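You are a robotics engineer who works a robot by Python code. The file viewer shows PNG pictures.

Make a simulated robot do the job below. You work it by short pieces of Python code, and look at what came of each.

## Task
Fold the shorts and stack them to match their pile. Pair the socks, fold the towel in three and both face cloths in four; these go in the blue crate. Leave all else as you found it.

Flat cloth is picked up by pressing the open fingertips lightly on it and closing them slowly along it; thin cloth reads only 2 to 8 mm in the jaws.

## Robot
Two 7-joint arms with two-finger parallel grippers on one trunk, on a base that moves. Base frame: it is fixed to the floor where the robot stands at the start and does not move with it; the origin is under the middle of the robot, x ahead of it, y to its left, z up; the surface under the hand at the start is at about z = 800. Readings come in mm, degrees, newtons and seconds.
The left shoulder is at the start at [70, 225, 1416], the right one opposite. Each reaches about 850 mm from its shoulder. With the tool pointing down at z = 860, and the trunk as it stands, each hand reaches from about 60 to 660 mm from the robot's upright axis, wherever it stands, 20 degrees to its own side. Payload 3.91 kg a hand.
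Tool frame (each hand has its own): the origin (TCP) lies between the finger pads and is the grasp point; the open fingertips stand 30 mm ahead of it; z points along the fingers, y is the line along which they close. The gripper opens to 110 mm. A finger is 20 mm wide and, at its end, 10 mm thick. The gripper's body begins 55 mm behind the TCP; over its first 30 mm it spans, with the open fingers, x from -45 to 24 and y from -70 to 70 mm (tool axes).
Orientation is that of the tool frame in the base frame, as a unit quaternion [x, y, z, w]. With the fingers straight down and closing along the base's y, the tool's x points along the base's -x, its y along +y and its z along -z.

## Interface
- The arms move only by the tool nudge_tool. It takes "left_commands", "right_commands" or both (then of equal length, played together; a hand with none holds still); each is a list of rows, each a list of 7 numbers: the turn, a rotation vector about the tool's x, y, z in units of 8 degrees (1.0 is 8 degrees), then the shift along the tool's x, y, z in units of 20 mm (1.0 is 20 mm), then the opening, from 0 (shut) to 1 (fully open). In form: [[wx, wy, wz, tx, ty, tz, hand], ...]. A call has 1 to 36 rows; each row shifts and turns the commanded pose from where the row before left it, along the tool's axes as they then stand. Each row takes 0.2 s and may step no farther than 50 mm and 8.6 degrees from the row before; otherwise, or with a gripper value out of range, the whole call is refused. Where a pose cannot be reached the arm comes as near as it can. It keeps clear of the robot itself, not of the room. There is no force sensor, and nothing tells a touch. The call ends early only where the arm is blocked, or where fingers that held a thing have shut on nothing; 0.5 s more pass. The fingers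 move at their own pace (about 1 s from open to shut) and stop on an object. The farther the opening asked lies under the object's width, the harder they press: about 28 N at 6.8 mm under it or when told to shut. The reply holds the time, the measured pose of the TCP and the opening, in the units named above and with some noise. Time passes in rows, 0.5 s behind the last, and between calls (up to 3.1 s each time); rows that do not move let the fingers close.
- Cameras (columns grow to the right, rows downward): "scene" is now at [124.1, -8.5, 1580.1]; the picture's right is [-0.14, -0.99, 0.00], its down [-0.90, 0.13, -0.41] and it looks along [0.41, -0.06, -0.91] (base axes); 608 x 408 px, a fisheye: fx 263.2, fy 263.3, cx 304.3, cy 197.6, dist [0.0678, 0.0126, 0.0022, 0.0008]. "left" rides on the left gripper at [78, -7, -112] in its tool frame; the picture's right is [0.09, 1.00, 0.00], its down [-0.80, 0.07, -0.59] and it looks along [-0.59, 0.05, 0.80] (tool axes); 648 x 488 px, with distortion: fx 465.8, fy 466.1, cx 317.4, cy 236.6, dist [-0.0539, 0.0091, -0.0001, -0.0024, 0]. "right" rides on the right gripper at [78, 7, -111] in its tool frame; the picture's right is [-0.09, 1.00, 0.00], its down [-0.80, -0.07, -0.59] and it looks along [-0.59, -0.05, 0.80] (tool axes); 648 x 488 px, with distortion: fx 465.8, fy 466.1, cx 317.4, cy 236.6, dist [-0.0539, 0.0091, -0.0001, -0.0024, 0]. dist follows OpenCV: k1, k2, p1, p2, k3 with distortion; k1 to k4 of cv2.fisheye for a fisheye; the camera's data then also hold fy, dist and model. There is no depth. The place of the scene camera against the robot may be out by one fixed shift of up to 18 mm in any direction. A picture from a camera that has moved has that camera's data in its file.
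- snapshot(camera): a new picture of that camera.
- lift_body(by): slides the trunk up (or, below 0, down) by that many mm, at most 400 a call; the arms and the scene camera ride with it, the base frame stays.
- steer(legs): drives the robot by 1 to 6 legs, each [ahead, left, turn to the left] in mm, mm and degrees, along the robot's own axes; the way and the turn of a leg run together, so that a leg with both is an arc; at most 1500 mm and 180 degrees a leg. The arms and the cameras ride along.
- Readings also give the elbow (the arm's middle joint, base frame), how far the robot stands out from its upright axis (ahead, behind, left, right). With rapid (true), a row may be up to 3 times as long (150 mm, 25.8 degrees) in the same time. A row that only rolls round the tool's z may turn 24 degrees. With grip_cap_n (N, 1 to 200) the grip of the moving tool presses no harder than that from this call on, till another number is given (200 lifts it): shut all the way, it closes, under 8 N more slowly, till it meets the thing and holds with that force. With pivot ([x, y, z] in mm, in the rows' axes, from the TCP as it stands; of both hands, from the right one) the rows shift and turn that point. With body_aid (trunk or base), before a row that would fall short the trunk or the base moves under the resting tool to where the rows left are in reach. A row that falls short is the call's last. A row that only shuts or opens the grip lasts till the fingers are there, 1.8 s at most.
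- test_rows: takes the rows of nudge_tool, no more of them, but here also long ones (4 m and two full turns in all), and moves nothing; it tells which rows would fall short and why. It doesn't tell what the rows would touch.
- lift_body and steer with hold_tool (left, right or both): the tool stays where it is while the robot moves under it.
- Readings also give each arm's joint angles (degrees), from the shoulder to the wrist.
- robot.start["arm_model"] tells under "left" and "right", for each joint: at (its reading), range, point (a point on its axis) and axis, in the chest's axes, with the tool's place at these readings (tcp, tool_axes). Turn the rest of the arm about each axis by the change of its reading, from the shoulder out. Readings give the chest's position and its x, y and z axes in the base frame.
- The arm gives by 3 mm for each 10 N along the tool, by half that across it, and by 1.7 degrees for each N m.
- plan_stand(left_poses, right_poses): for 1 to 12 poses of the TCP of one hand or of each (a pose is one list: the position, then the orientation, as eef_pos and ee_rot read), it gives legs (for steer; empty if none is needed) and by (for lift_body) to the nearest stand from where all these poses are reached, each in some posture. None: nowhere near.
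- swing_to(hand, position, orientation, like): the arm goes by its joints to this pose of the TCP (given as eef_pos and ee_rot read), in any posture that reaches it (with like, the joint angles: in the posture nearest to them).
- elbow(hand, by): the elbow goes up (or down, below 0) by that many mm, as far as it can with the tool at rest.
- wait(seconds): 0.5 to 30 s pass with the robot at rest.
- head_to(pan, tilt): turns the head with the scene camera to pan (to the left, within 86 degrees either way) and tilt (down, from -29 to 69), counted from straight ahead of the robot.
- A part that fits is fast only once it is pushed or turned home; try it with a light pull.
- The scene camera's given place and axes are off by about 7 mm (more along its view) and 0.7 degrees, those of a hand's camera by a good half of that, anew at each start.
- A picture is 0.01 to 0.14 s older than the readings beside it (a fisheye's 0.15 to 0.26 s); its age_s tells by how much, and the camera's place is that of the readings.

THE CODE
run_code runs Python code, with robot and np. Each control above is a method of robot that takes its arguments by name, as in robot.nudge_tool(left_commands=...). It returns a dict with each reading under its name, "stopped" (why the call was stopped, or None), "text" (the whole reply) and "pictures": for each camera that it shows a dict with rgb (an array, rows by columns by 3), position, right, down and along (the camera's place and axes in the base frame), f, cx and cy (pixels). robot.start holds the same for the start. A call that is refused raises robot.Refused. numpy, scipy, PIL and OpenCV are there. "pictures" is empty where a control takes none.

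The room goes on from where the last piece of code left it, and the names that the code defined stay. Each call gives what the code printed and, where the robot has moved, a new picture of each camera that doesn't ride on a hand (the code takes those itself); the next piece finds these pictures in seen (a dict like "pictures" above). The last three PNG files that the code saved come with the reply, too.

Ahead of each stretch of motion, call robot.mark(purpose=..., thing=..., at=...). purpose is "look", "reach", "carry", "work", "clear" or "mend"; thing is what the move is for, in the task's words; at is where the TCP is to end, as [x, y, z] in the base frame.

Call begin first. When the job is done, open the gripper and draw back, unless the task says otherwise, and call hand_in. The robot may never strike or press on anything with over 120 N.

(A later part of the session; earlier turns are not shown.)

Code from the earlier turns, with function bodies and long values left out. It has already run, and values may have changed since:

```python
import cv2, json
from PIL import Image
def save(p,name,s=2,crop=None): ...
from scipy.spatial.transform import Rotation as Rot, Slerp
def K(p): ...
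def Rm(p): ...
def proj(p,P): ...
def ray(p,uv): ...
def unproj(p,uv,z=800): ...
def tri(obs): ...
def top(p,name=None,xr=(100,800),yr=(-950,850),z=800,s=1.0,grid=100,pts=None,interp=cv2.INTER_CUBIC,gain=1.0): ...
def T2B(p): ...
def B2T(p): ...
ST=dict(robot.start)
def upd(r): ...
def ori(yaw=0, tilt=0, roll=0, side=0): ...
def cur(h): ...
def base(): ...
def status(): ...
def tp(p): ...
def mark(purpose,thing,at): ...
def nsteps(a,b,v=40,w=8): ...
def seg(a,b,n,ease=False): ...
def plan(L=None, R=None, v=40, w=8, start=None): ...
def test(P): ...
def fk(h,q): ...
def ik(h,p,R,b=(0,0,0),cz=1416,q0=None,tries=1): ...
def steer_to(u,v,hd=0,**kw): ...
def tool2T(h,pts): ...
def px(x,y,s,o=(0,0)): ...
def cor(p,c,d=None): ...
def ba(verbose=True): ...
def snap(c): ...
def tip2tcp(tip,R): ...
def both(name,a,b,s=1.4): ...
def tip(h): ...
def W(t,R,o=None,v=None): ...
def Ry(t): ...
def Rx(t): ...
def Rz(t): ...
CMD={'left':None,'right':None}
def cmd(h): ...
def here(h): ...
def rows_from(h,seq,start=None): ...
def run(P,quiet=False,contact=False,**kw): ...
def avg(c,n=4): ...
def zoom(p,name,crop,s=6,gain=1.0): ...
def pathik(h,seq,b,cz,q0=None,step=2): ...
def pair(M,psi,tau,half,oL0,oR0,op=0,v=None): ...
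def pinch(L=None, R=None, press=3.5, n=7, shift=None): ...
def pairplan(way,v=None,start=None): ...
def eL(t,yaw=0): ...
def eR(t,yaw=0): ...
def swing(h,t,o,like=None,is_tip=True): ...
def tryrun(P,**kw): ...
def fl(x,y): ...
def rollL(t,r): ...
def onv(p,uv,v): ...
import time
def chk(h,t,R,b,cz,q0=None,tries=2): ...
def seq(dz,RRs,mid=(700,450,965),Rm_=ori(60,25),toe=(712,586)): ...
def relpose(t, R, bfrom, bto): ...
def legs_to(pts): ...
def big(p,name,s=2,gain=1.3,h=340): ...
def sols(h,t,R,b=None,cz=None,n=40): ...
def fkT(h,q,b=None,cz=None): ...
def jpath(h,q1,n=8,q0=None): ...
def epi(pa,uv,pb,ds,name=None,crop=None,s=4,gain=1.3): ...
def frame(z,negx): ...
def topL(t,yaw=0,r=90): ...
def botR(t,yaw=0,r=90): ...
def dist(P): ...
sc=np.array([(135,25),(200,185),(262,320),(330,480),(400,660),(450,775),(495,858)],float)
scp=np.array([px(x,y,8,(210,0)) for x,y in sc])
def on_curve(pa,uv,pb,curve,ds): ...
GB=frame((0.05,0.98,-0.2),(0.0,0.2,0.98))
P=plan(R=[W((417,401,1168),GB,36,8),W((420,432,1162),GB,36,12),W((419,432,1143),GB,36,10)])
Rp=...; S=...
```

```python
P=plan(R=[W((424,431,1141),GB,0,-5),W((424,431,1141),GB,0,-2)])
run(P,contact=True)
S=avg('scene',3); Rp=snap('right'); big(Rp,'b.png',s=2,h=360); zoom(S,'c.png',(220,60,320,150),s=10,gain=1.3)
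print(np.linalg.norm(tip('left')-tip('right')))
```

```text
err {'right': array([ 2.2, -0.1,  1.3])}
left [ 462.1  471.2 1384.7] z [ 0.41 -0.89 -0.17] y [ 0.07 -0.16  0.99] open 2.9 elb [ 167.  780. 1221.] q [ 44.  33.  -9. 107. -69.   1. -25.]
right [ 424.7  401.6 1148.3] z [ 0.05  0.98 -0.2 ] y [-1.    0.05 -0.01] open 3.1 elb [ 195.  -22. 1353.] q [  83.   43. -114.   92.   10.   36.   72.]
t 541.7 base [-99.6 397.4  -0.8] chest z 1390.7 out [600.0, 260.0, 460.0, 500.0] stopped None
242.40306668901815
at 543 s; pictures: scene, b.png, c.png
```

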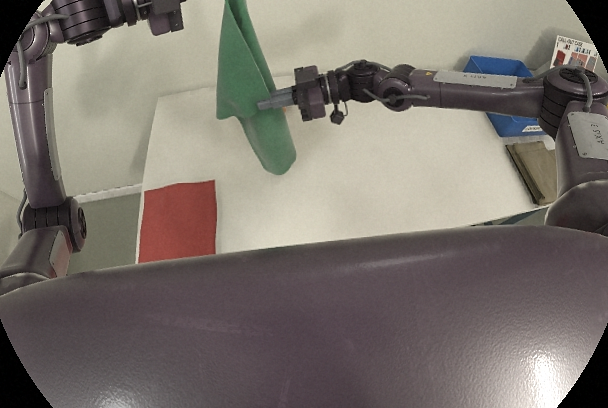

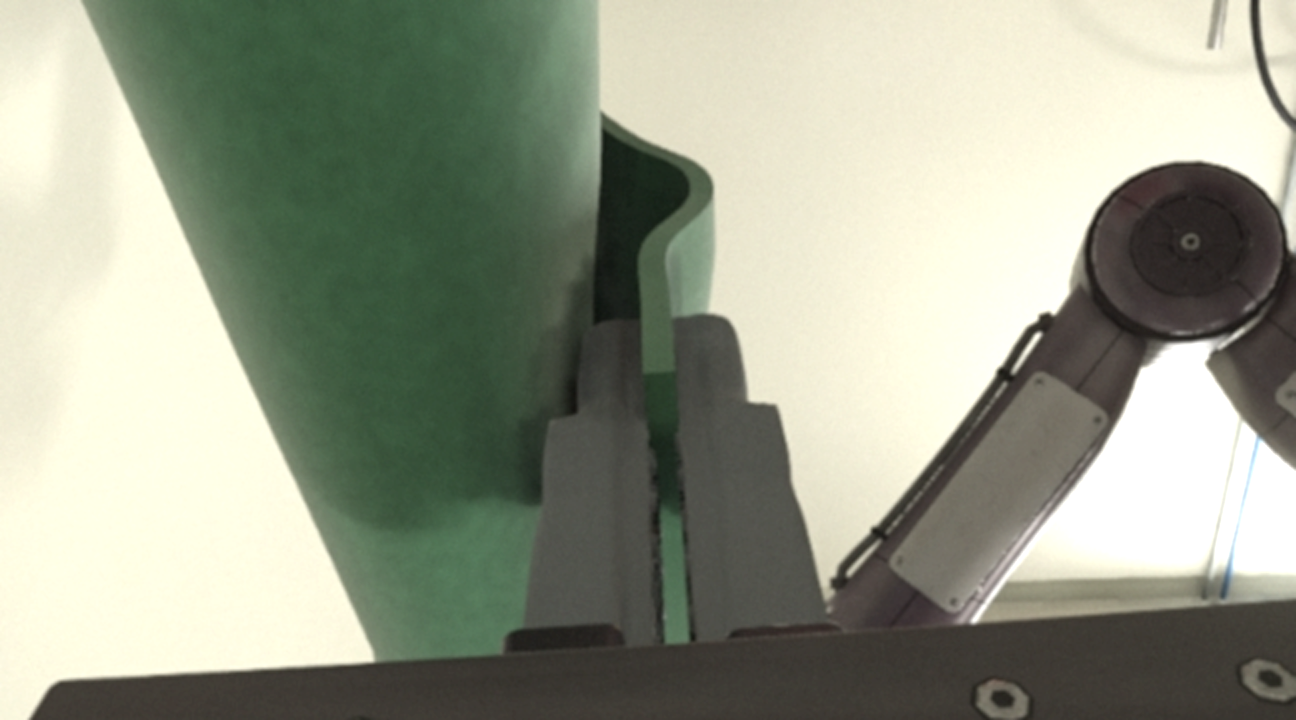

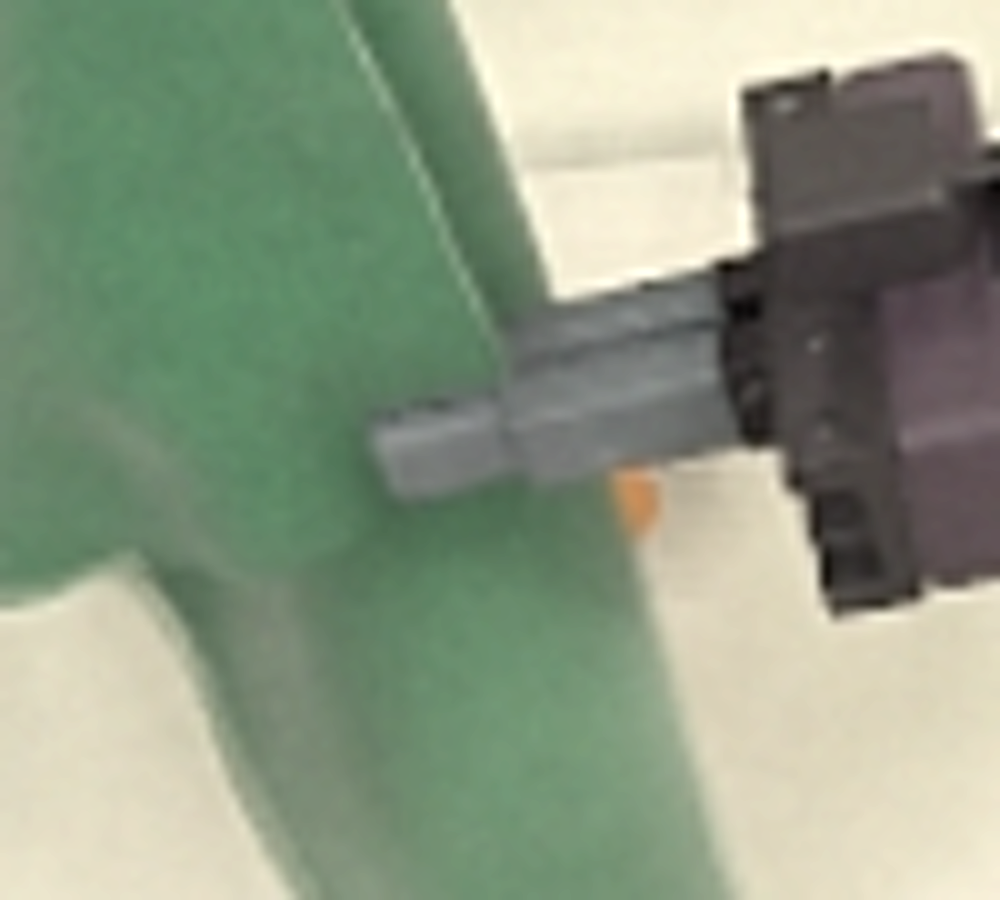

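```python
CS=(110,-415,-25); b=base()
tL_,RL_=relpose((735,-552,1372),eL(68),CS,b); tR_,RR_=relpose((735,-788,1372),eR(68),CS,b); print(tL_,tR_)
def mid(Ra,Rb,s=0.5): return Rot.from_rotvec((Rb*Ra.inv()).as_rotvec()*s)*Ra
RL0=cur('left')[1];RR0=cur('right')[1]
P=plan(L=[W((500,490,1385),mid(RL0,RL_),0,24),W(tL_,RL_,0,24)],R=[W((520,335,1215),mid(RR0,RR_),0,24),W(tR_,RR_,0,24)])
print(dist(P))
mark('work','towel',tR_)
if tryrun(P):
    upd(robot.wait(seconds=2))
    S=avg('scene',3); Lp=snap('left');Rp=snap('right'); both('a.png',Lp,Rp,1.2); zoom(S,'c.png',(180,0,380,200),s=5,gain=1.3)
```

```text
[ 526.63452824  528.64144024 1372.        ] [ 623.37636423  313.38109282 1372.        ]
[235. 228. 224. 221. 222. 225. 231. 223. 216. 213. 212. 214. 219. 226. 236.]
TEST {'left': 15, 'right': 15} every row is in reach
err {'left': array([-0.2, -1.1,  1. ]), 'right': array([ 1.9, -1.4,  0.9])}
left [ 501.1  516.2 1384.2] z [ 0.84  0.39 -0.37] y [0.34 0.15 0.93] open 2.9 elb [ 181.  657. 1607.] q [ 138.   10. -122.  103.  -84.  -22.  111.]
right [ 599.9  300.5 1384.1] z [ 0.85  0.38 -0.37] y [-0.34 -0.15 -0.93] open 3.1 elb [ 1.710e+02 -1.000e+00  1.528e+03] q [ 126.   38. -121.   95.  -22.  -12.   36.]
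t 547.7 base [-99.6 397.4  -0.8] chest z 1390.7 out [730.0, 260.0, 330.0, 480.0] stopped None
at 551 s; pictures: scene, a.png, c.png
```

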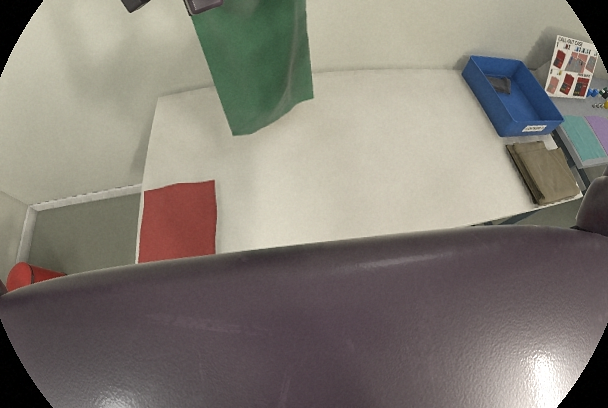

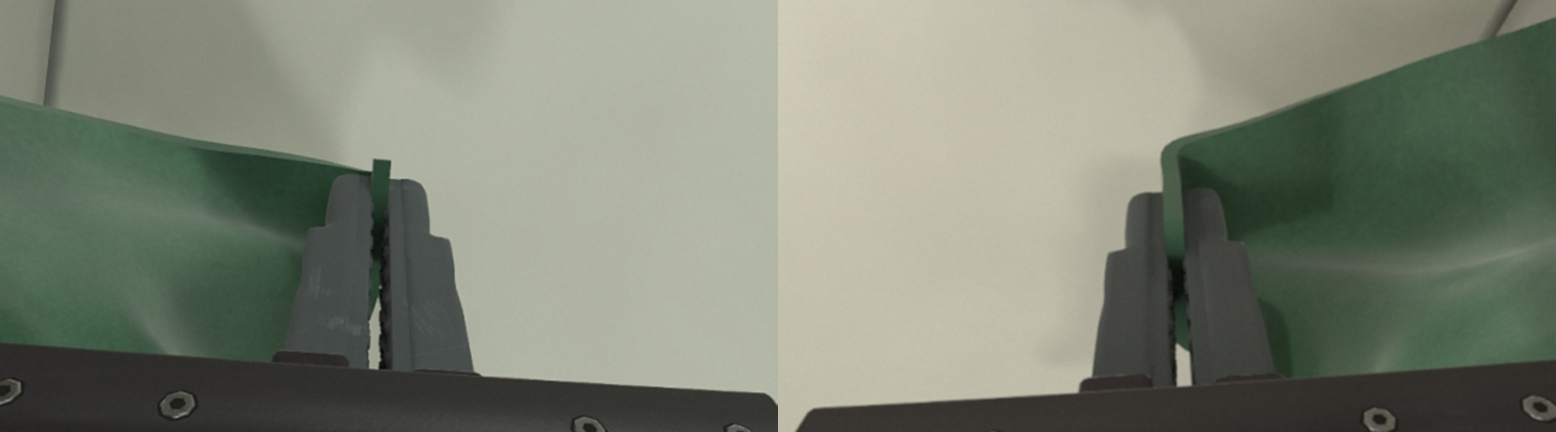

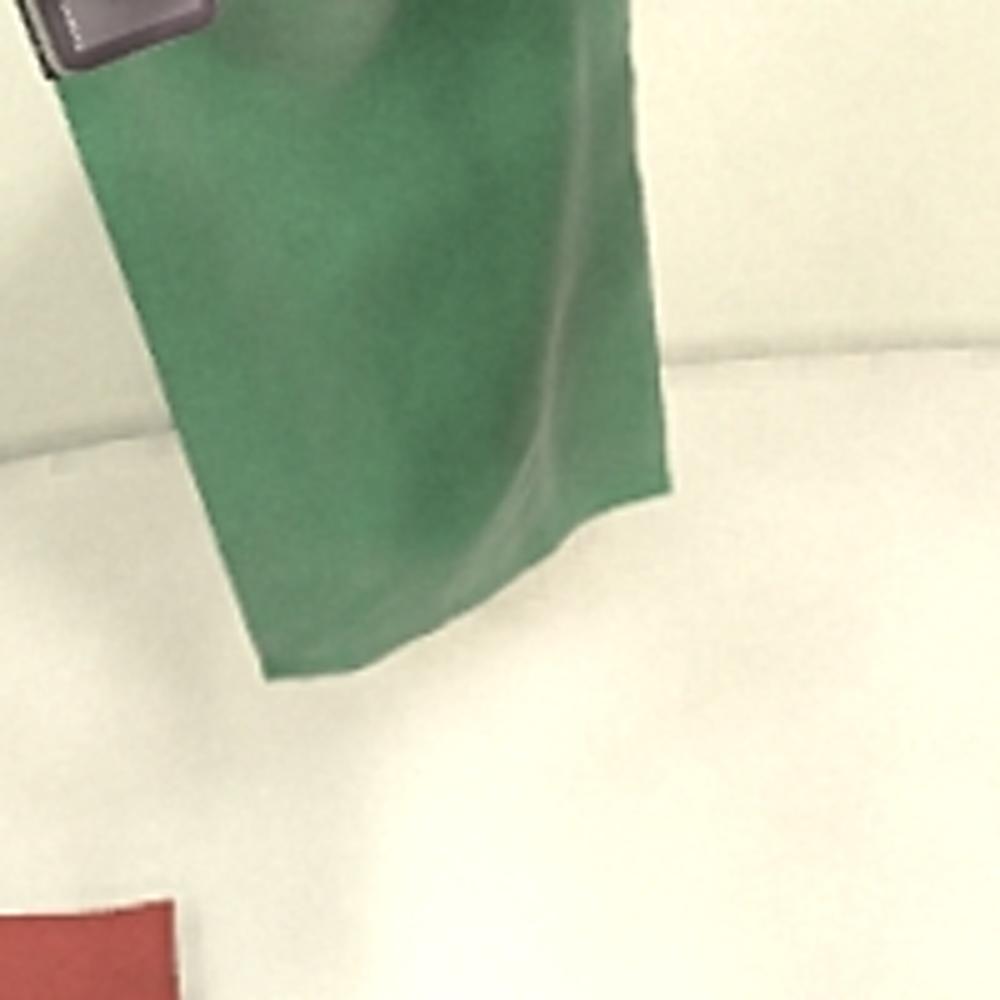

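```python
S=avg('scene',8)
tl=tip('left');tr_=tip('right'); print(tl,tr_)
dv=(tl-tr_);dv[2]=0;dv/=np.linalg.norm(dv); nn=np.array([dv[1],-dv[0],0])
def onplane(p,uv,p0,n):
    rr=ray(p,uv)[0];o=np.array(p['position']); return o+rr*((p0-o)@n)/(rr@n)
for off in (0,8):
    A_=onplane(S,px(266,681,5,(180,0)),tl+nn*off,nn);B_=onplane(S,px(671,490,5,(180,0)),tl+nn*off,nn)
    print(off,A_.round(),B_.round(),np.linalg.norm(A_-B_).round(),((A_-tl)@dv).round(),((B_-tr_)@dv).round())
# frontal view
ys=np.arange(-200,200,0.5); zs=np.arange(1330,820,-0.5); Y,Z=np.meshgrid(ys,zs); c0=(tl+tr_)/2+nn*5
X=np.c_[c0[0]-dv[0]*Y.ravel(),c0[1]-dv[1]*Y.ravel(),Z.ravel()]
uv=proj(S,X).reshape(*Y.shape,2).astype(np.float32); im=cv2.remap(S['rgb'],uv[...,0],uv[...,1],cv2.INTER_CUBIC)
for z in range(850,1330,50): cv2.line(im,(0,int((1330-z)*2)),(800,int((1330-z)*2)),(0,255,255),1); cv2.putText(im,str(z),(2,int((1330-z)*2)-2),0,0.4,(255,255,0),1)
for y in (-150,-100,0,100,150): cv2.line(im,(int((y+200)*2),0),(int((y+200)*2),1020),(0,255,255),1)
Image.fromarray(im).save('a.png')
```

```text
[ 526.21502008  527.96105446 1372.95339404] [ 624.95413074  312.71560613 1372.76522363]
0 [525. 530. 924.] [644. 270. 919.] 286.0 3.0 -47.0
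8 [533. 533. 914.] [654. 268. 909.] 291.0 2.0 -52.0
at 551 s; pictures: a.png
```

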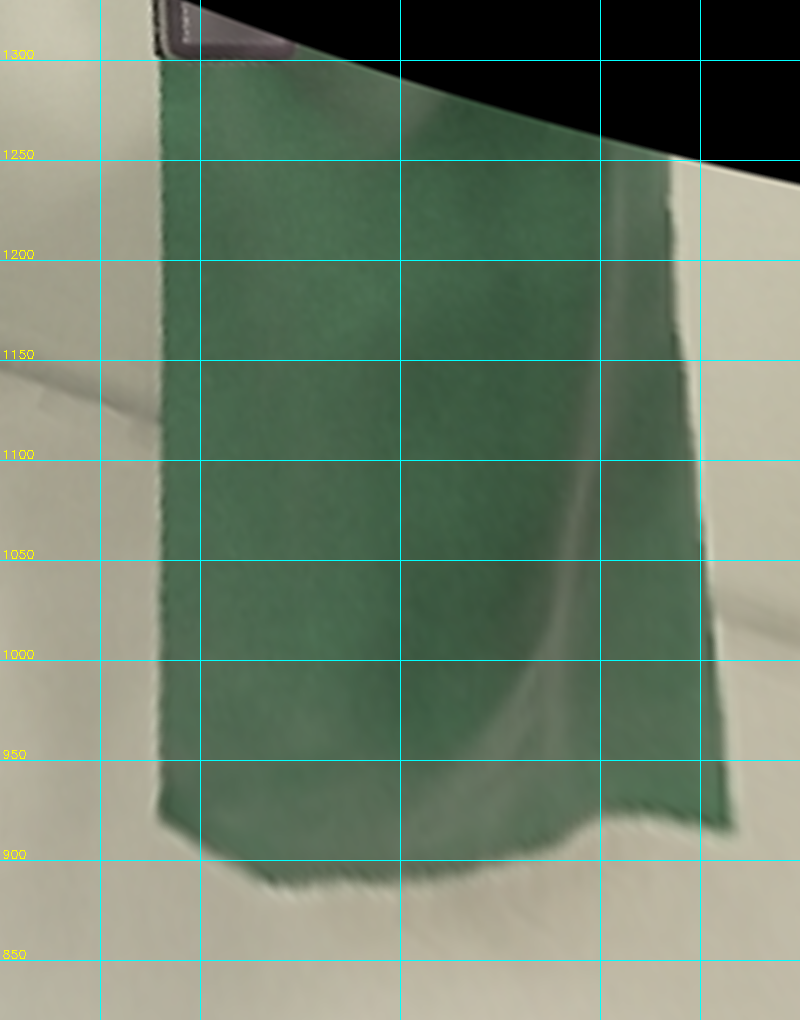

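```python
Lp=avg('left',6);Rp=avg('right',6)
zoom(Lp,'a.png',(200,90,400,320),s=5,gain=1.8); zoom(Rp,'b.png',(260,90,460,320),s=5,gain=1.8)
for h,p_ in (('left',Lp),('right',Rp)):
    c_,R_=cur(h)
    for x,z in [(10,30),(10,20),(10,10),(10,0),(-10,30),(-10,0),(20,30),(20,10),(30,20)]:
        q=proj(p_,c_+R_.apply([x,0,z]))[0]; print(h,x,z,((q-([200,90] if h=='left' else [260,90])+.5)*5).round())
```

```text
left 10 30 [591. 276.]
left 10 20 [591. 348.]
left 10 10 [591. 429.]
left 10 0 [592. 520.]
left -10 30 [566. 540.]
left -10 0 [561. 811.]
left 20 30 [606. 128.]
left 20 10 [608. 268.]
left 30 20 [623.  27.]
right 10 30 [315. 328.]
right 10 20 [317. 399.]
right 10 10 [319. 478.]
right 10 0 [322. 568.]
right -10 30 [338. 583.]
right -10 0 [348. 848.]
right 20 30 [302. 185.]
right 20 10 [305. 325.]
right 30 20 [288.  91.]
at 551 s; pictures: a.png, b.png
```

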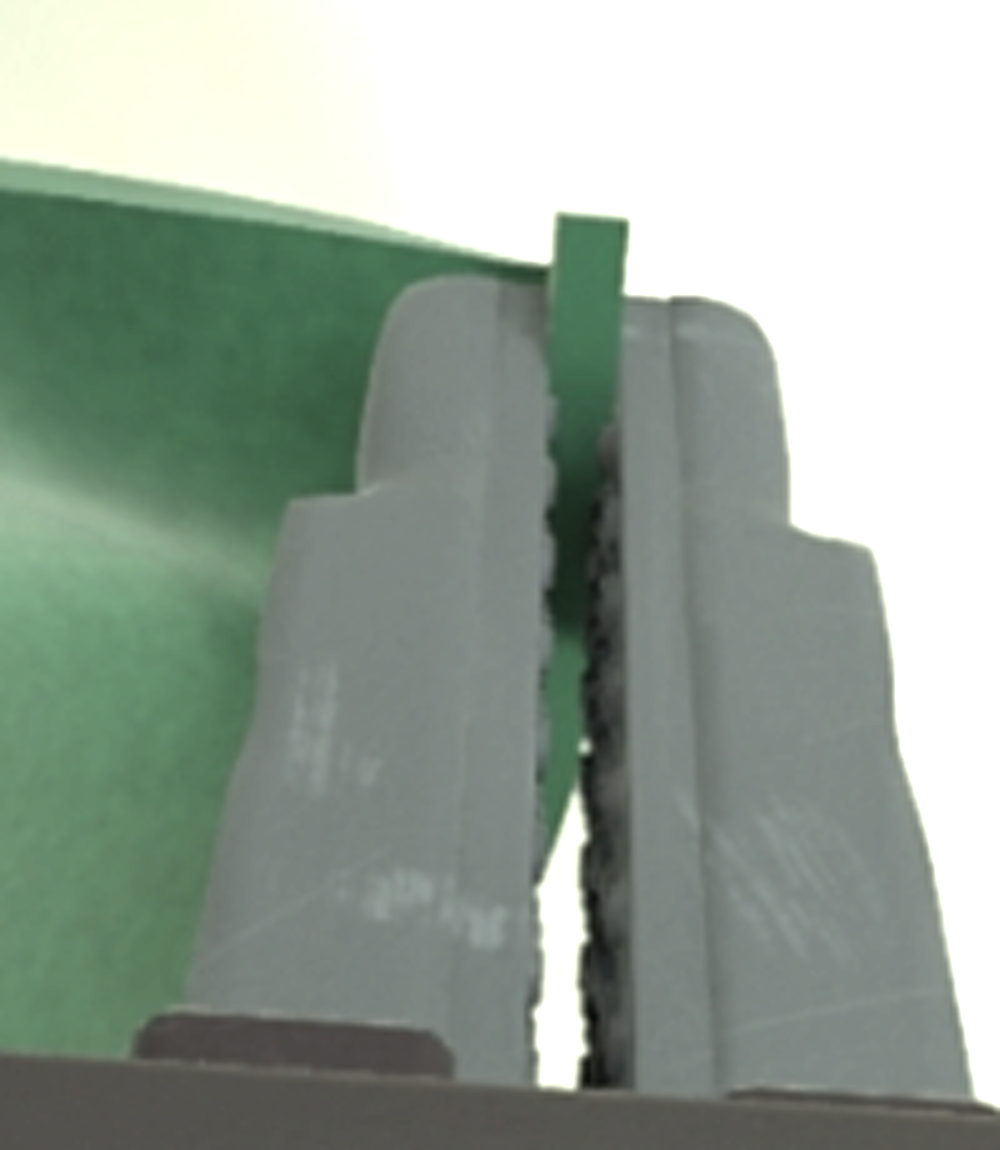

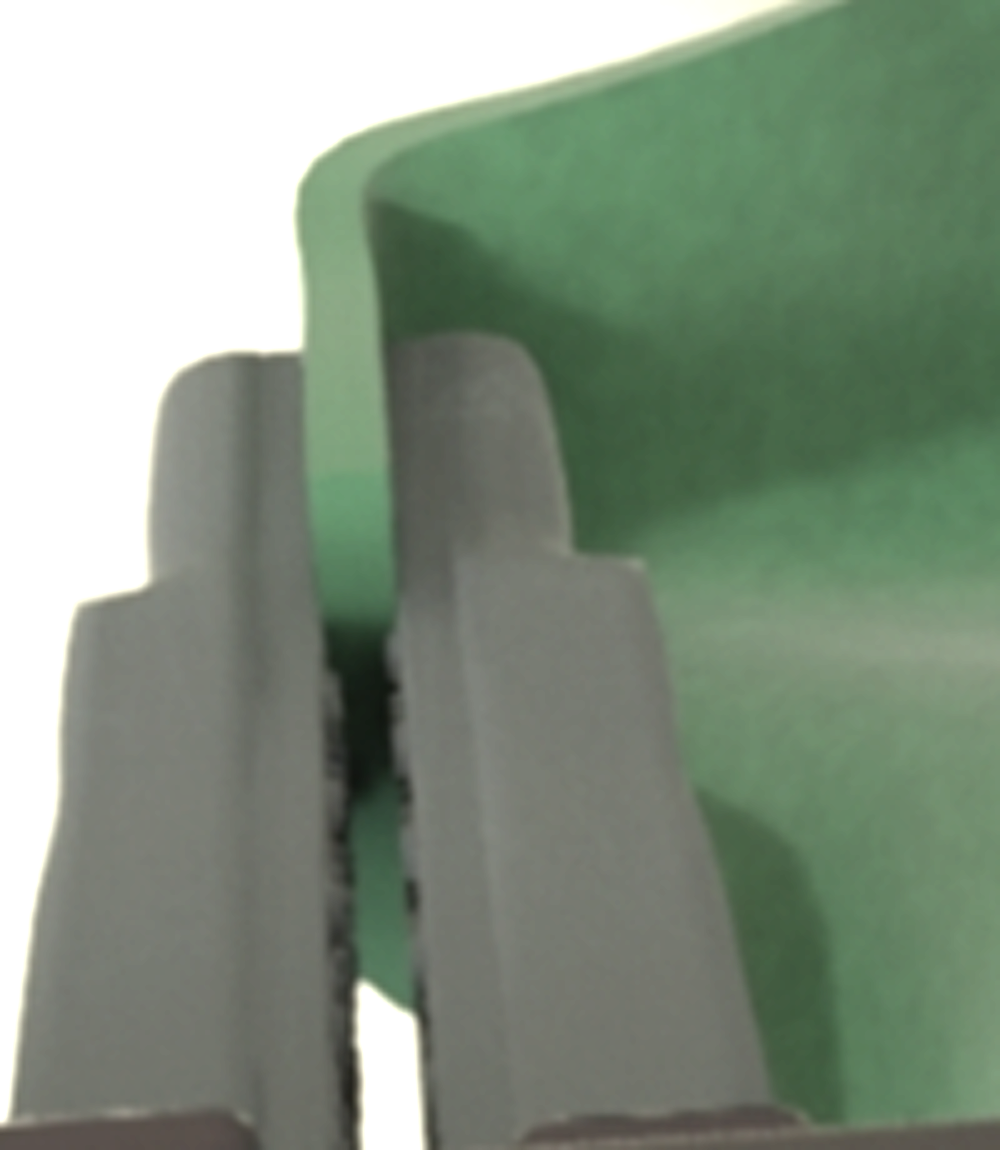

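```python
from scipy.optimize import minimize
def simlay(path,Lh=470,ell=15,ds=5.,th=3.5,step=6):
    # quasi-static elastica; nodes that lie on the support and are >4 nodes from the lifted part stick
    n=int(round(Lh/ds)); B=ell**3
    p0=np.array(path[0][:2],float); X=np.c_[np.full(n+1,p0[0]),p0[1]-ds*np.arange(n+1)]
    anchor=X[:,0].copy(); stuck=np.zeros(n+1); hist=[]; floor=np.zeros(n+1)
    def E(v,top,d0):
        Y=np.vstack([top,v.reshape(-1,2)]); e=np.diff(Y,axis=0); l=np.linalg.norm(e,axis=1); t=e/l[:,None]
        G=np.zeros_like(Y); ks=4000/ds
        En=0.5*ks*((l-ds)**2).sum(); f=(ks*(l-ds))[:,None]*t; G[1:]+=f; G[:-1]-=f
        tt=np.vstack([d0,t]); c=(tt[1:]*tt[:-1]).sum(1); En+=B/ds*(1-c).sum()
        gt=-B/ds*(tt[:-1]+np.vstack([tt[2:],[0,0]])); gt=(gt-(gt*t).sum(1)[:,None]*t)/l[:,None]; G[1:]+=gt; G[:-1]-=gt
        En+=ds*Y[:,1].sum(); G[:,1]+=ds
        pen=np.minimum(Y[:,1]-floor,0); En+=0.5*60*(pen**2).sum(); G[:,1]+=60*pen
        dx=Y[:,0]-anchor; r=np.sqrt(dx**2+0.05); En+=(stuck*r).sum(); G[:,0]+=stuck*dx/r
        return En,G[1:].ravel()
    for a,b_ in zip(path[:-1],path[1:]):
        a=np.array(a,float);b_=np.array(b_,float);k=int(np.ceil(np.linalg.norm((b_-a)[:2])/step))
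        for s in np.linspace(0,1,k+1)[1:]:
            p=a+(b_-a)*s; d0=np.array([np.sin(np.radians(p[2])),-np.cos(np.radians(p[2]))])
            # support under each node: floor or a lower layer
            floor[:]=0
            for i in range(n+1):
                j=np.arange(i+6,n+1); j=j[(np.abs(X[j,0]-X[i,0])<ds*0.6)&(X[j,1]<X[i,1]+1)&(X[j,1]<30)&(np.abs(np.gradient(X[:,0])[j])>ds*0.7)]
                if len(j): floor[i]=X[j,1].max()+th
            N=60*np.maximum(floor-X[:,1],0); stuck=np.where(floor>0,0.8,0.45)*N; anchor=X[:,0].copy()
            w=(X[:,1]>floor+2)*np.clip((X[:,1]-floor)/30,0,1); Xi=X+np.outer(w,p[:2]-X[0])
            r=minimize(E,Xi[1:].ravel(),args=(p[:2],d0),jac=True,method='L-BFGS-B',options=dict(maxiter=700,maxcor=20))
            X=np.vstack([p[:2],r.x.reshape(-1,2)])
        hist.append(X.copy())
    return hist
def showlay(H,name):
    im=np.full((560,900,3),255,np.uint8)
    for X in H: cv2.polylines(im,[np.c_[(X[:,0]+260)*2.5,540-X[:,1]*2.5].astype(np.int32)],False,(0,120,0),1)
    cv2.polylines(im,[np.c_[(H[-1][:,0]+260)*2.5,540-H[-1][:,1]*2.5].astype(np.int32)],False,(200,0,0),2)
    Image.fromarray(im).save(name)
def folds(X,ds=5):
    x=X[:,0]; out=[]
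    for i in range(2,len(x)-2):
        if X[i,1]<45 and (x[i]-x[i-1])*(x[i+1]-x[i])<0: out.append((int((len(x)-1-i)*ds),round(float(x[i]))))
    return 'end',round(float(x[-1])),'folds(s from bottom,x)',out[::-1],'top',X[0].round()
t0=time.time()
path=[(10,480,60),(-15,452,60),(-165,310,50),(0,155,25),(-140,22,0)]
H=simlay(path); print(time.time()-t0); print(folds(H[-1])); showlay(H,'a.png')
```

```text
3.895153284072876
('end', -24, 'folds(s from bottom,x)', [(30, 1), (190, -149), (330, -19)], 'top', array([-140.,   22.]))
at 551 s; pictures: a.png
```

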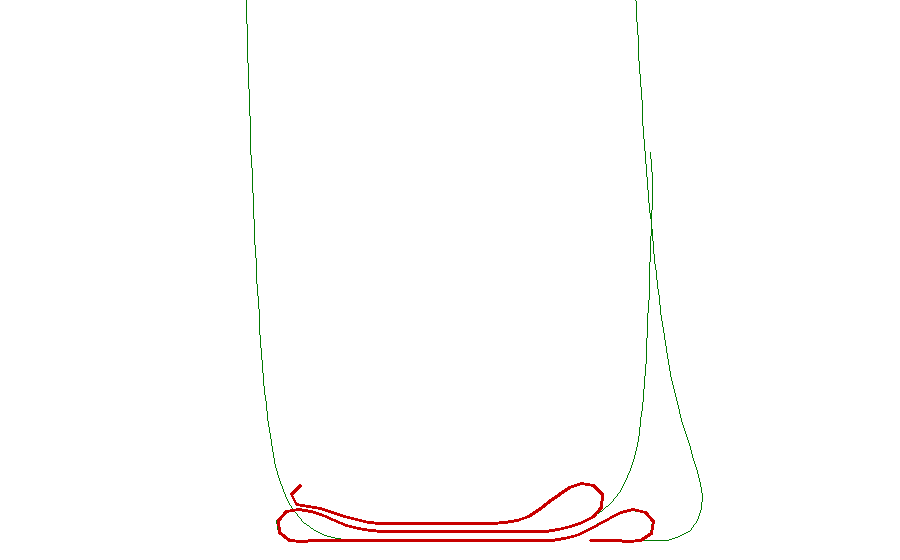

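```python
for ell in (12,15,20):
  for path in ([(45,476,0),(25,472,0),(-15,458,0),(-170,325,30),(22,152,25),(-132,24,0)],
               [(45,476,0),(25,472,0),(-15,458,0),(-178,322,30),(15,150,25),(-140,24,0)]):
    H=simlay(path,ell=ell,step=4); print(ell,folds(H[-1]))
    if ell==15: showlay(H,'a.png')
```

```text
12 ('end', 55, 'folds(s from bottom,x)', [(190, -134), (330, -1)], 'top', array([-132.,   24.]))
12 ('end', 54, 'folds(s from bottom,x)', [(195, -139), (330, -9)], 'top', array([-140.,   24.]))
15 ('end', 56, 'folds(s from bottom,x)', [(190, -132), (330, -1)], 'top', array([-132.,   24.]))
15 ('end', 55, 'folds(s from bottom,x)', [(195, -136), (330, -9)], 'top', array([-140.,   24.]))
20 ('end', 4, 'folds(s from bottom,x)', [(165, -157), (330, -5)], 'top', array([-132.,   24.]))
20 ('end', 11, 'folds(s from bottom,x)', [(175, -158), (330, -12)], 'top', array([-140.,   24.]))
at 551 s; pictures: a.png
```

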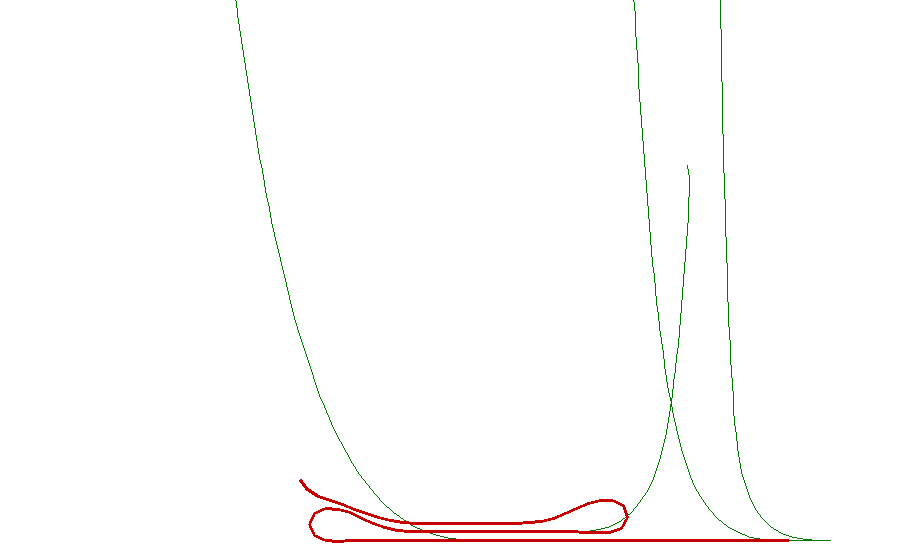

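```python
def simlay(path,Lh=470,ell=15,ds=5.,th=3.5,step=4,mu=0.45,mu2=0.8):
    n=int(round(Lh/ds)); B=ell**3; A=np.zeros(n); A[:]=0.0
    def pos(A,top): return np.vstack([top,top+ds*np.cumsum(np.c_[np.sin(A),-np.cos(A)],0)])
    X=pos(A,np.array(path[0][:2],float)); hist=[]; floor=np.zeros(n+1); kc=25.
    Cm=np.tril(np.ones((n+1,n)),-1)
    D=np.eye(n)-np.eye(n,k=-1); KB=B/ds*D.T@D
    def EG(A,top,a0,anchor,stuck,hess=False):
        Y=pos(A,top); dA=np.diff(np.r_[a0,A]); En=0.5*B/ds*(dA**2).sum()+ds*Y[:,1].sum()
        pen=np.minimum(Y[:,1]-floor,0); En+=0.5*kc*(pen**2).sum(); dx=Y[:,0]-anchor; r=np.sqrt(dx**2+0.01); En+=(stuck*r).sum()
        if not hess: return En
        Gx=stuck*dx/r; Gz=ds+kc*pen; Jx=Cm*(ds*np.cos(A)); Jz=Cm*(ds*np.sin(A))
        g=B/ds*D.T@dA+Jx.T@Gx+Jz.T@Gz
        geo=ds*(-(Cm.T@Gx)*np.sin(A)+(Cm.T@Gz)*np.cos(A))
        H=KB+np.diag(np.maximum(geo,0))+(Jx.T*(stuck/r))@Jx+(Jz.T*(kc*(Y[:,1]-floor<0.05)))@Jz
        return En,g,H
    for a,b_ in zip(path[:-1],path[1:]):
        a=np.array(a,float);b_=np.array(b_,float);k=max(1,int(np.ceil(np.linalg.norm((b_-a)[:2])/step)))
        for s in np.linspace(0,1,k+1)[1:]:
            p=a+(b_-a)*s; N=kc*np.maximum(floor-X[:,1],0); gx=np.abs(np.gradient(X[:,0]))
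            for i in range(n+1):
                j=np.arange(i+6,n+1); j=j[(np.abs(X[j,0]-X[i,0])<ds*0.6)&(X[j,1]<X[i,1]+1)&(X[j,1]<30)&(gx[j]>ds*0.7)]
                floor[i]=X[j,1].max()+th if len(j) else 0
            stuck=np.where(floor>0,mu2,mu)*np.minimum(N,40); anchor=X[:,0].copy(); args=(p[:2],np.radians(p[2]),anchor,stuck)
            for it in range(60):
                En,g,H=EG(A,*args,hess=True); d=-np.linalg.solve(H,g); d*=min(1,0.3/np.abs(d).max()); t=1
                while EG(A+t*d,*args)>En and t>1e-3: t/=2
                A=A+t*d
                if np.abs(t*d).max()<2e-4: break
            X=pos(A,p[:2])
        hist.append(X.copy())
    return hist
t0=time.time()
for ell in (12,16,20):
  for path in ([(45,476,0),(25,472,0),(-15,458,0),(-165,318,30),(18,150,25),(-135,24,0)],):
    H=simlay(path,ell=ell); print(ell,folds(H[-1]),time.time()-t0)
    if ell==16: showlay(H,'a.png')
```

```text
code152:25: RuntimeWarning: divide by zero encountered in scalar divide
  En,g,H=EG(A,*args,hess=True); d=-np.linalg.solve(H,g); d*=min(1,0.3/np.abs(d).max()); t=1
12 ('end', 17, 'folds(s from bottom,x)', [(170, -152), (330, -3)], 'top', array([-135.,   24.])) 0.5515725612640381
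16 ('end', 17, 'folds(s from bottom,x)', [(170, -150), (325, -5)], 'top', array([-135.,   24.])) 1.0746467113494873
20 ('end', 18, 'folds(s from bottom,x)', [(170, -148), (325, -4)], 'top', array([-135.,   24.])) 1.6023695468902588
at 551 s; pictures: a.png
```

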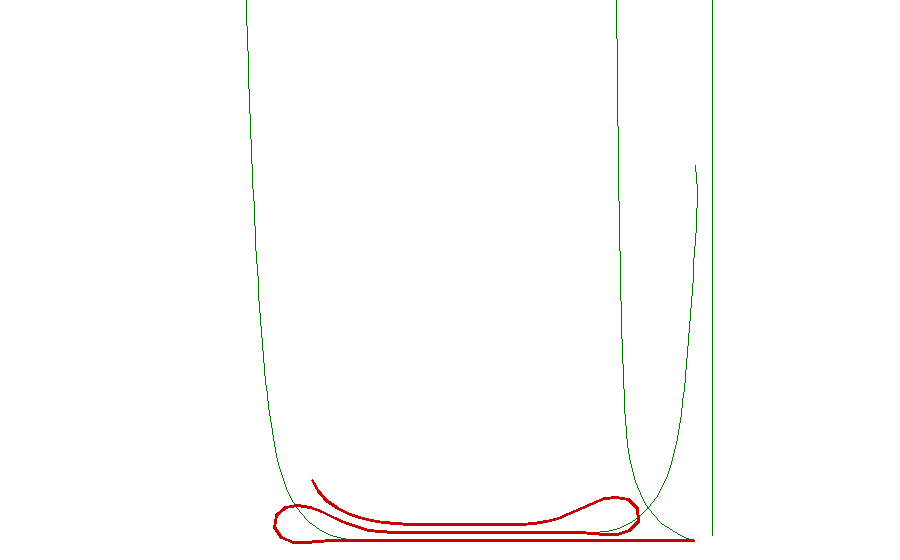

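```python
import warnings; warnings.filterwarnings('ignore')
for r1,r2,fin in [((-158,326),(32,146),(-112,22)),((-160,328),(35,148),(-115,22)),((-156,324),(36,146),(-112,22))]:
  for mu in (0.3,0.6):
    path=[(40,478,0),(25,472,0),(-15,458,0),(*r1,30),(*r2,25),(*fin,0)]
    H=simlay(path,ell=16,mu=mu); X=H[-1]; print(r1,r2,mu,folds(X),'top edge flat at',round(X[12,0]-60-25))
showlay(H,'a.png')
```

```text
(-158, 326) (32, 146) 0.3 ('end', 17, 'folds(s from bottom,x)', [(165, -144), (330, 14)], 'top', array([-112.,   22.])) top edge flat at -143
(-158, 326) (32, 146) 0.6 ('end', 17, 'folds(s from bottom,x)', [(165, -144), (335, 13)], 'top', array([-112.,   22.])) top edge flat at -143
(-160, 328) (35, 148) 0.3 ('end', 17, 'folds(s from bottom,x)', [(165, -142), (330, 14)], 'top', array([-115.,   22.])) top edge flat at -146
(-160, 328) (35, 148) 0.6 ('end', 17, 'folds(s from bottom,x)', [(165, -143), (330, 13)], 'top', array([-115.,   22.])) top edge flat at -146
(-156, 324) (36, 146) 0.3 ('end', 17, 'folds(s from bottom,x)', [(165, -143), (330, 15)], 'top', array([-112.,   22.])) top edge flat at -143
(-156, 324) (36, 146) 0.6 ('end', 18, 'folds(s from bottom,x)', [(165, -142), (330, 15)], 'top', array([-112.,   22.])) top edge flat at -143
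at 551 s; pictures: a.png
```

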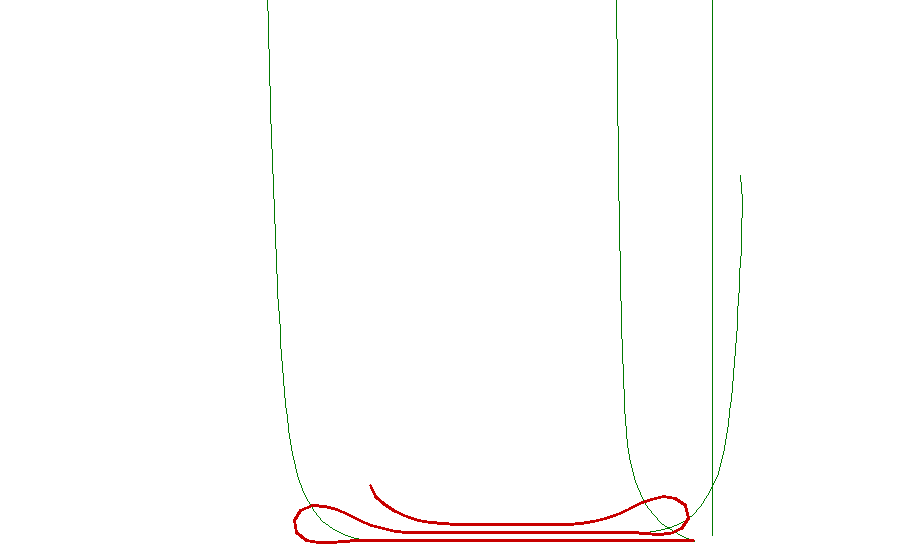

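```python
def slay(vL=-546,vR=-796,u0=722,tl=(68,64,48,28,0)):
    pts=[((u0+32,1288),tl[0]),((u0+18,1278),tl[0]),((u0-22,1264),tl[1]),((u0-163,1135),tl[2]),((u0+31,955),tl[3]),((u0-112,828),tl[4])]
    return [((u,vL,z),eL(t)) for (u,z),t in pts],[((u,vR,z),eR(t)) for (u,z),t in pts]
def test_rel(Ls,Rs,stand,czs,sp=40):
    b=base(); dzz=ST['chest position'][2]-czs
    f=lambda x:[W(relpose(t,R_,stand,b)[0]+[0,0,dzz],relpose(t,R_,stand,b)[1],0,sp) for t,R_ in x]
    return test(plan(L=f(Ls),R=f(Rs)))
for stand in [(110,-415,-25),(110,-425,-20)]:
  for czs in (1310,1340):
    Ls,Rs=slay(); print(stand,czs,end=' '); r=test_rel(Ls,Rs,stand,czs)
```

```text
(110, -415, -25) 1310 TEST {'left': 21, 'right': 21} every row is in reach
(110, -415, -25) 1340 TEST {'left': 22, 'right': 22} every row is in reach
(110, -425, -20) 1310 TEST {'left': 22, 'right': 22} every row is in reach
(110, -425, -20) 1340 TEST {'left': 22, 'right': 22} every row is in reach
at 551 s; pictures: scene
```

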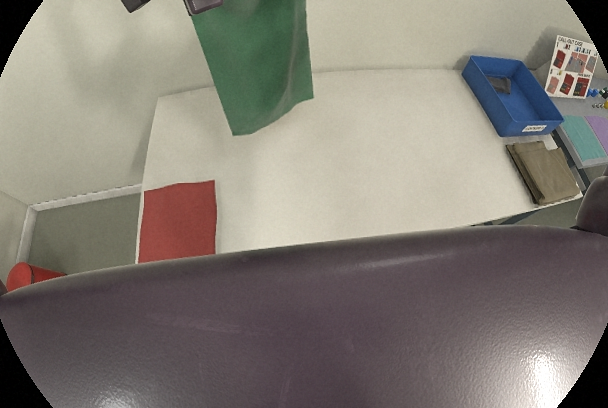

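```python
mark('carry','towel',(707,-790,1430))
upd(robot.lift_body(by=45))
steer_to(112,-420,-25); CMD['left']=None;CMD['right']=None
upd(robot.wait(seconds=2))
print(tip('left'),tip('right'))
S=avg('scene',4); zoom(S,'a.png',(130,0,430,240),s=3.5,gain=1.2)
top(S,'b.png',xr=(400,950),yr=(-950,-400),z=907,s=1.8,grid=50)
```

```text
leg [ 391.6 -755.1  -24.2] dt 5.0
left [ 710.5 -540.4 1429.7] z [ 0.93  0.01 -0.38] y [0.38 0.01 0.93] open 2.9 elb [ 474. -284. 1652.] q [ 139.   11. -122.  103.  -84.  -22.  111.]
right [ 714.2 -776.6 1429.9] z [ 0.93  0.01 -0.37] y [-0.37 -0.01 -0.93] open 3.1 elb [ 200. -885. 1573.] q [ 126.   38. -121.   96.  -22.  -12.   35.]
t 557.0 base [ 113.7 -413.1  -24.6] chest z 1435.2 out [730.0, 260.0, 330.0, 480.0] stopped None
[ 738.50152209 -542.69417542 1418.14533271] [ 742.14196026 -779.16874179 1417.70420401]
at 560 s; pictures: scene, a.png, b.png
```

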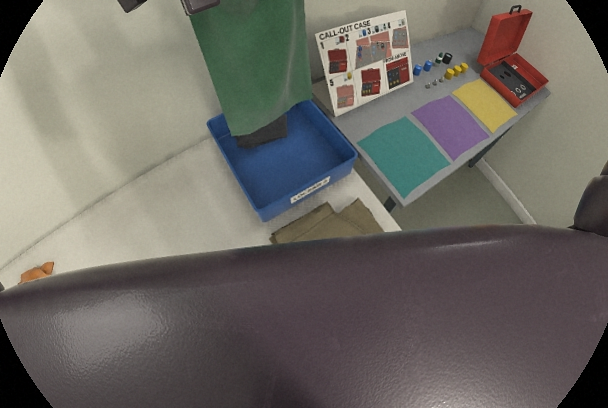

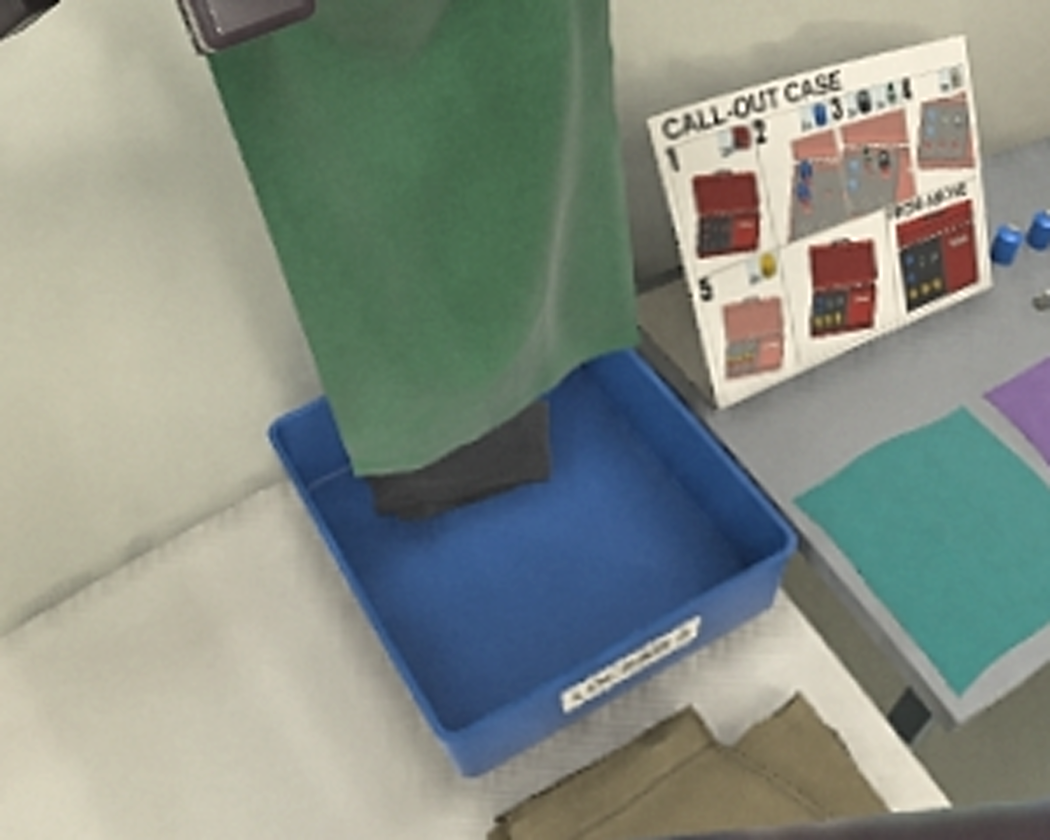

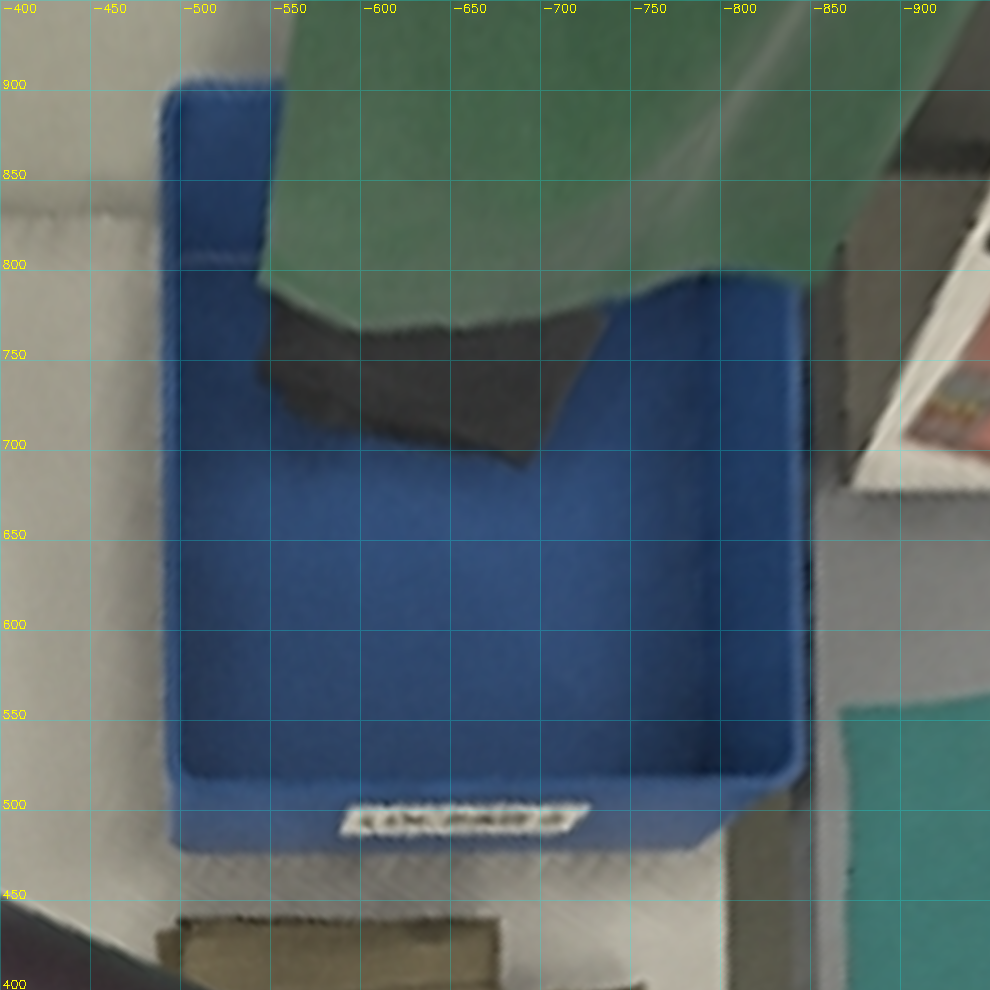

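```python
P=plan(L=[W((740,-549,1428),eL(68),0,-5)],R=[W((740,-797,1418),eR(68),0,-5)])
mark('work','towel',(712,-797,1305))
if tryrun(P):
    upd(robot.lift_body(by=-122)); CMD['left']=None;CMD['right']=None; status()
    upd(robot.wait(seconds=1))
    print(tip('left'),tip('right'))
    S=avg('scene',4); zoom(S,'a.png',(170,40,390,220),s=5,gain=1.3)
    top(S,'b.png',xr=(500,900),yr=(-880,-460),z=806,s=2.4,grid=50,gain=1.3)
    Lp=snap('left');Rp=snap('right'); both('c.png',Lp,Rp,1.2)
```

```text
TEST {'left': 5, 'right': 5} every row is in reach
err {'left': array([-0.7,  1.1,  0.1]), 'right': array([0.3, 1. , 0.6])}
left [ 711.4 -547.9 1439.3] z [ 0.93  0.   -0.38] y [0.38 0.   0.93] open 2.9 elb [ 447. -291. 1672.] q [ 144.    7. -127.  103.  -78.  -17.  111.]
right [ 712.4 -796.  1429.8] z [ 0.93  0.   -0.38] y [-0.38 -0.   -0.93] open 3.1 elb [ 194. -889. 1570.] q [ 126.   40. -122.   95.  -22.  -11.   34.]
t 562.2 base [ 113.7 -413.3  -24.6] chest z 1434.7 out [740.0, 260.0, 310.0, 480.0] stopped None
left [ 711.7 -547.9 1318.2] z [ 0.93  0.   -0.37] y [0.37 0.   0.93] open 2.9 elb [ 447. -291. 1549.] q [ 144.    7. -127.  103.  -78.  -17.  110.]
right [ 711.5 -795.7 1308.8] z [ 0.93  0.   -0.38] y [-0.38 -0.   -0.93] open 3.1 elb [ 194. -889. 1449.] q [ 127.   39. -122.   95.  -22.  -10.   34.]
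t 564.5 base [ 113.7 -413.3  -24.6] chest z 1312.2 out [740.0, 260.0, 310.0, 480.0] stopped None
[ 739.94827442 -547.76392829 1306.10993992] [ 739.82401232 -795.96507701 1296.66028421]
at 566 s; pictures: scene, a.png, b.png, c.png
```

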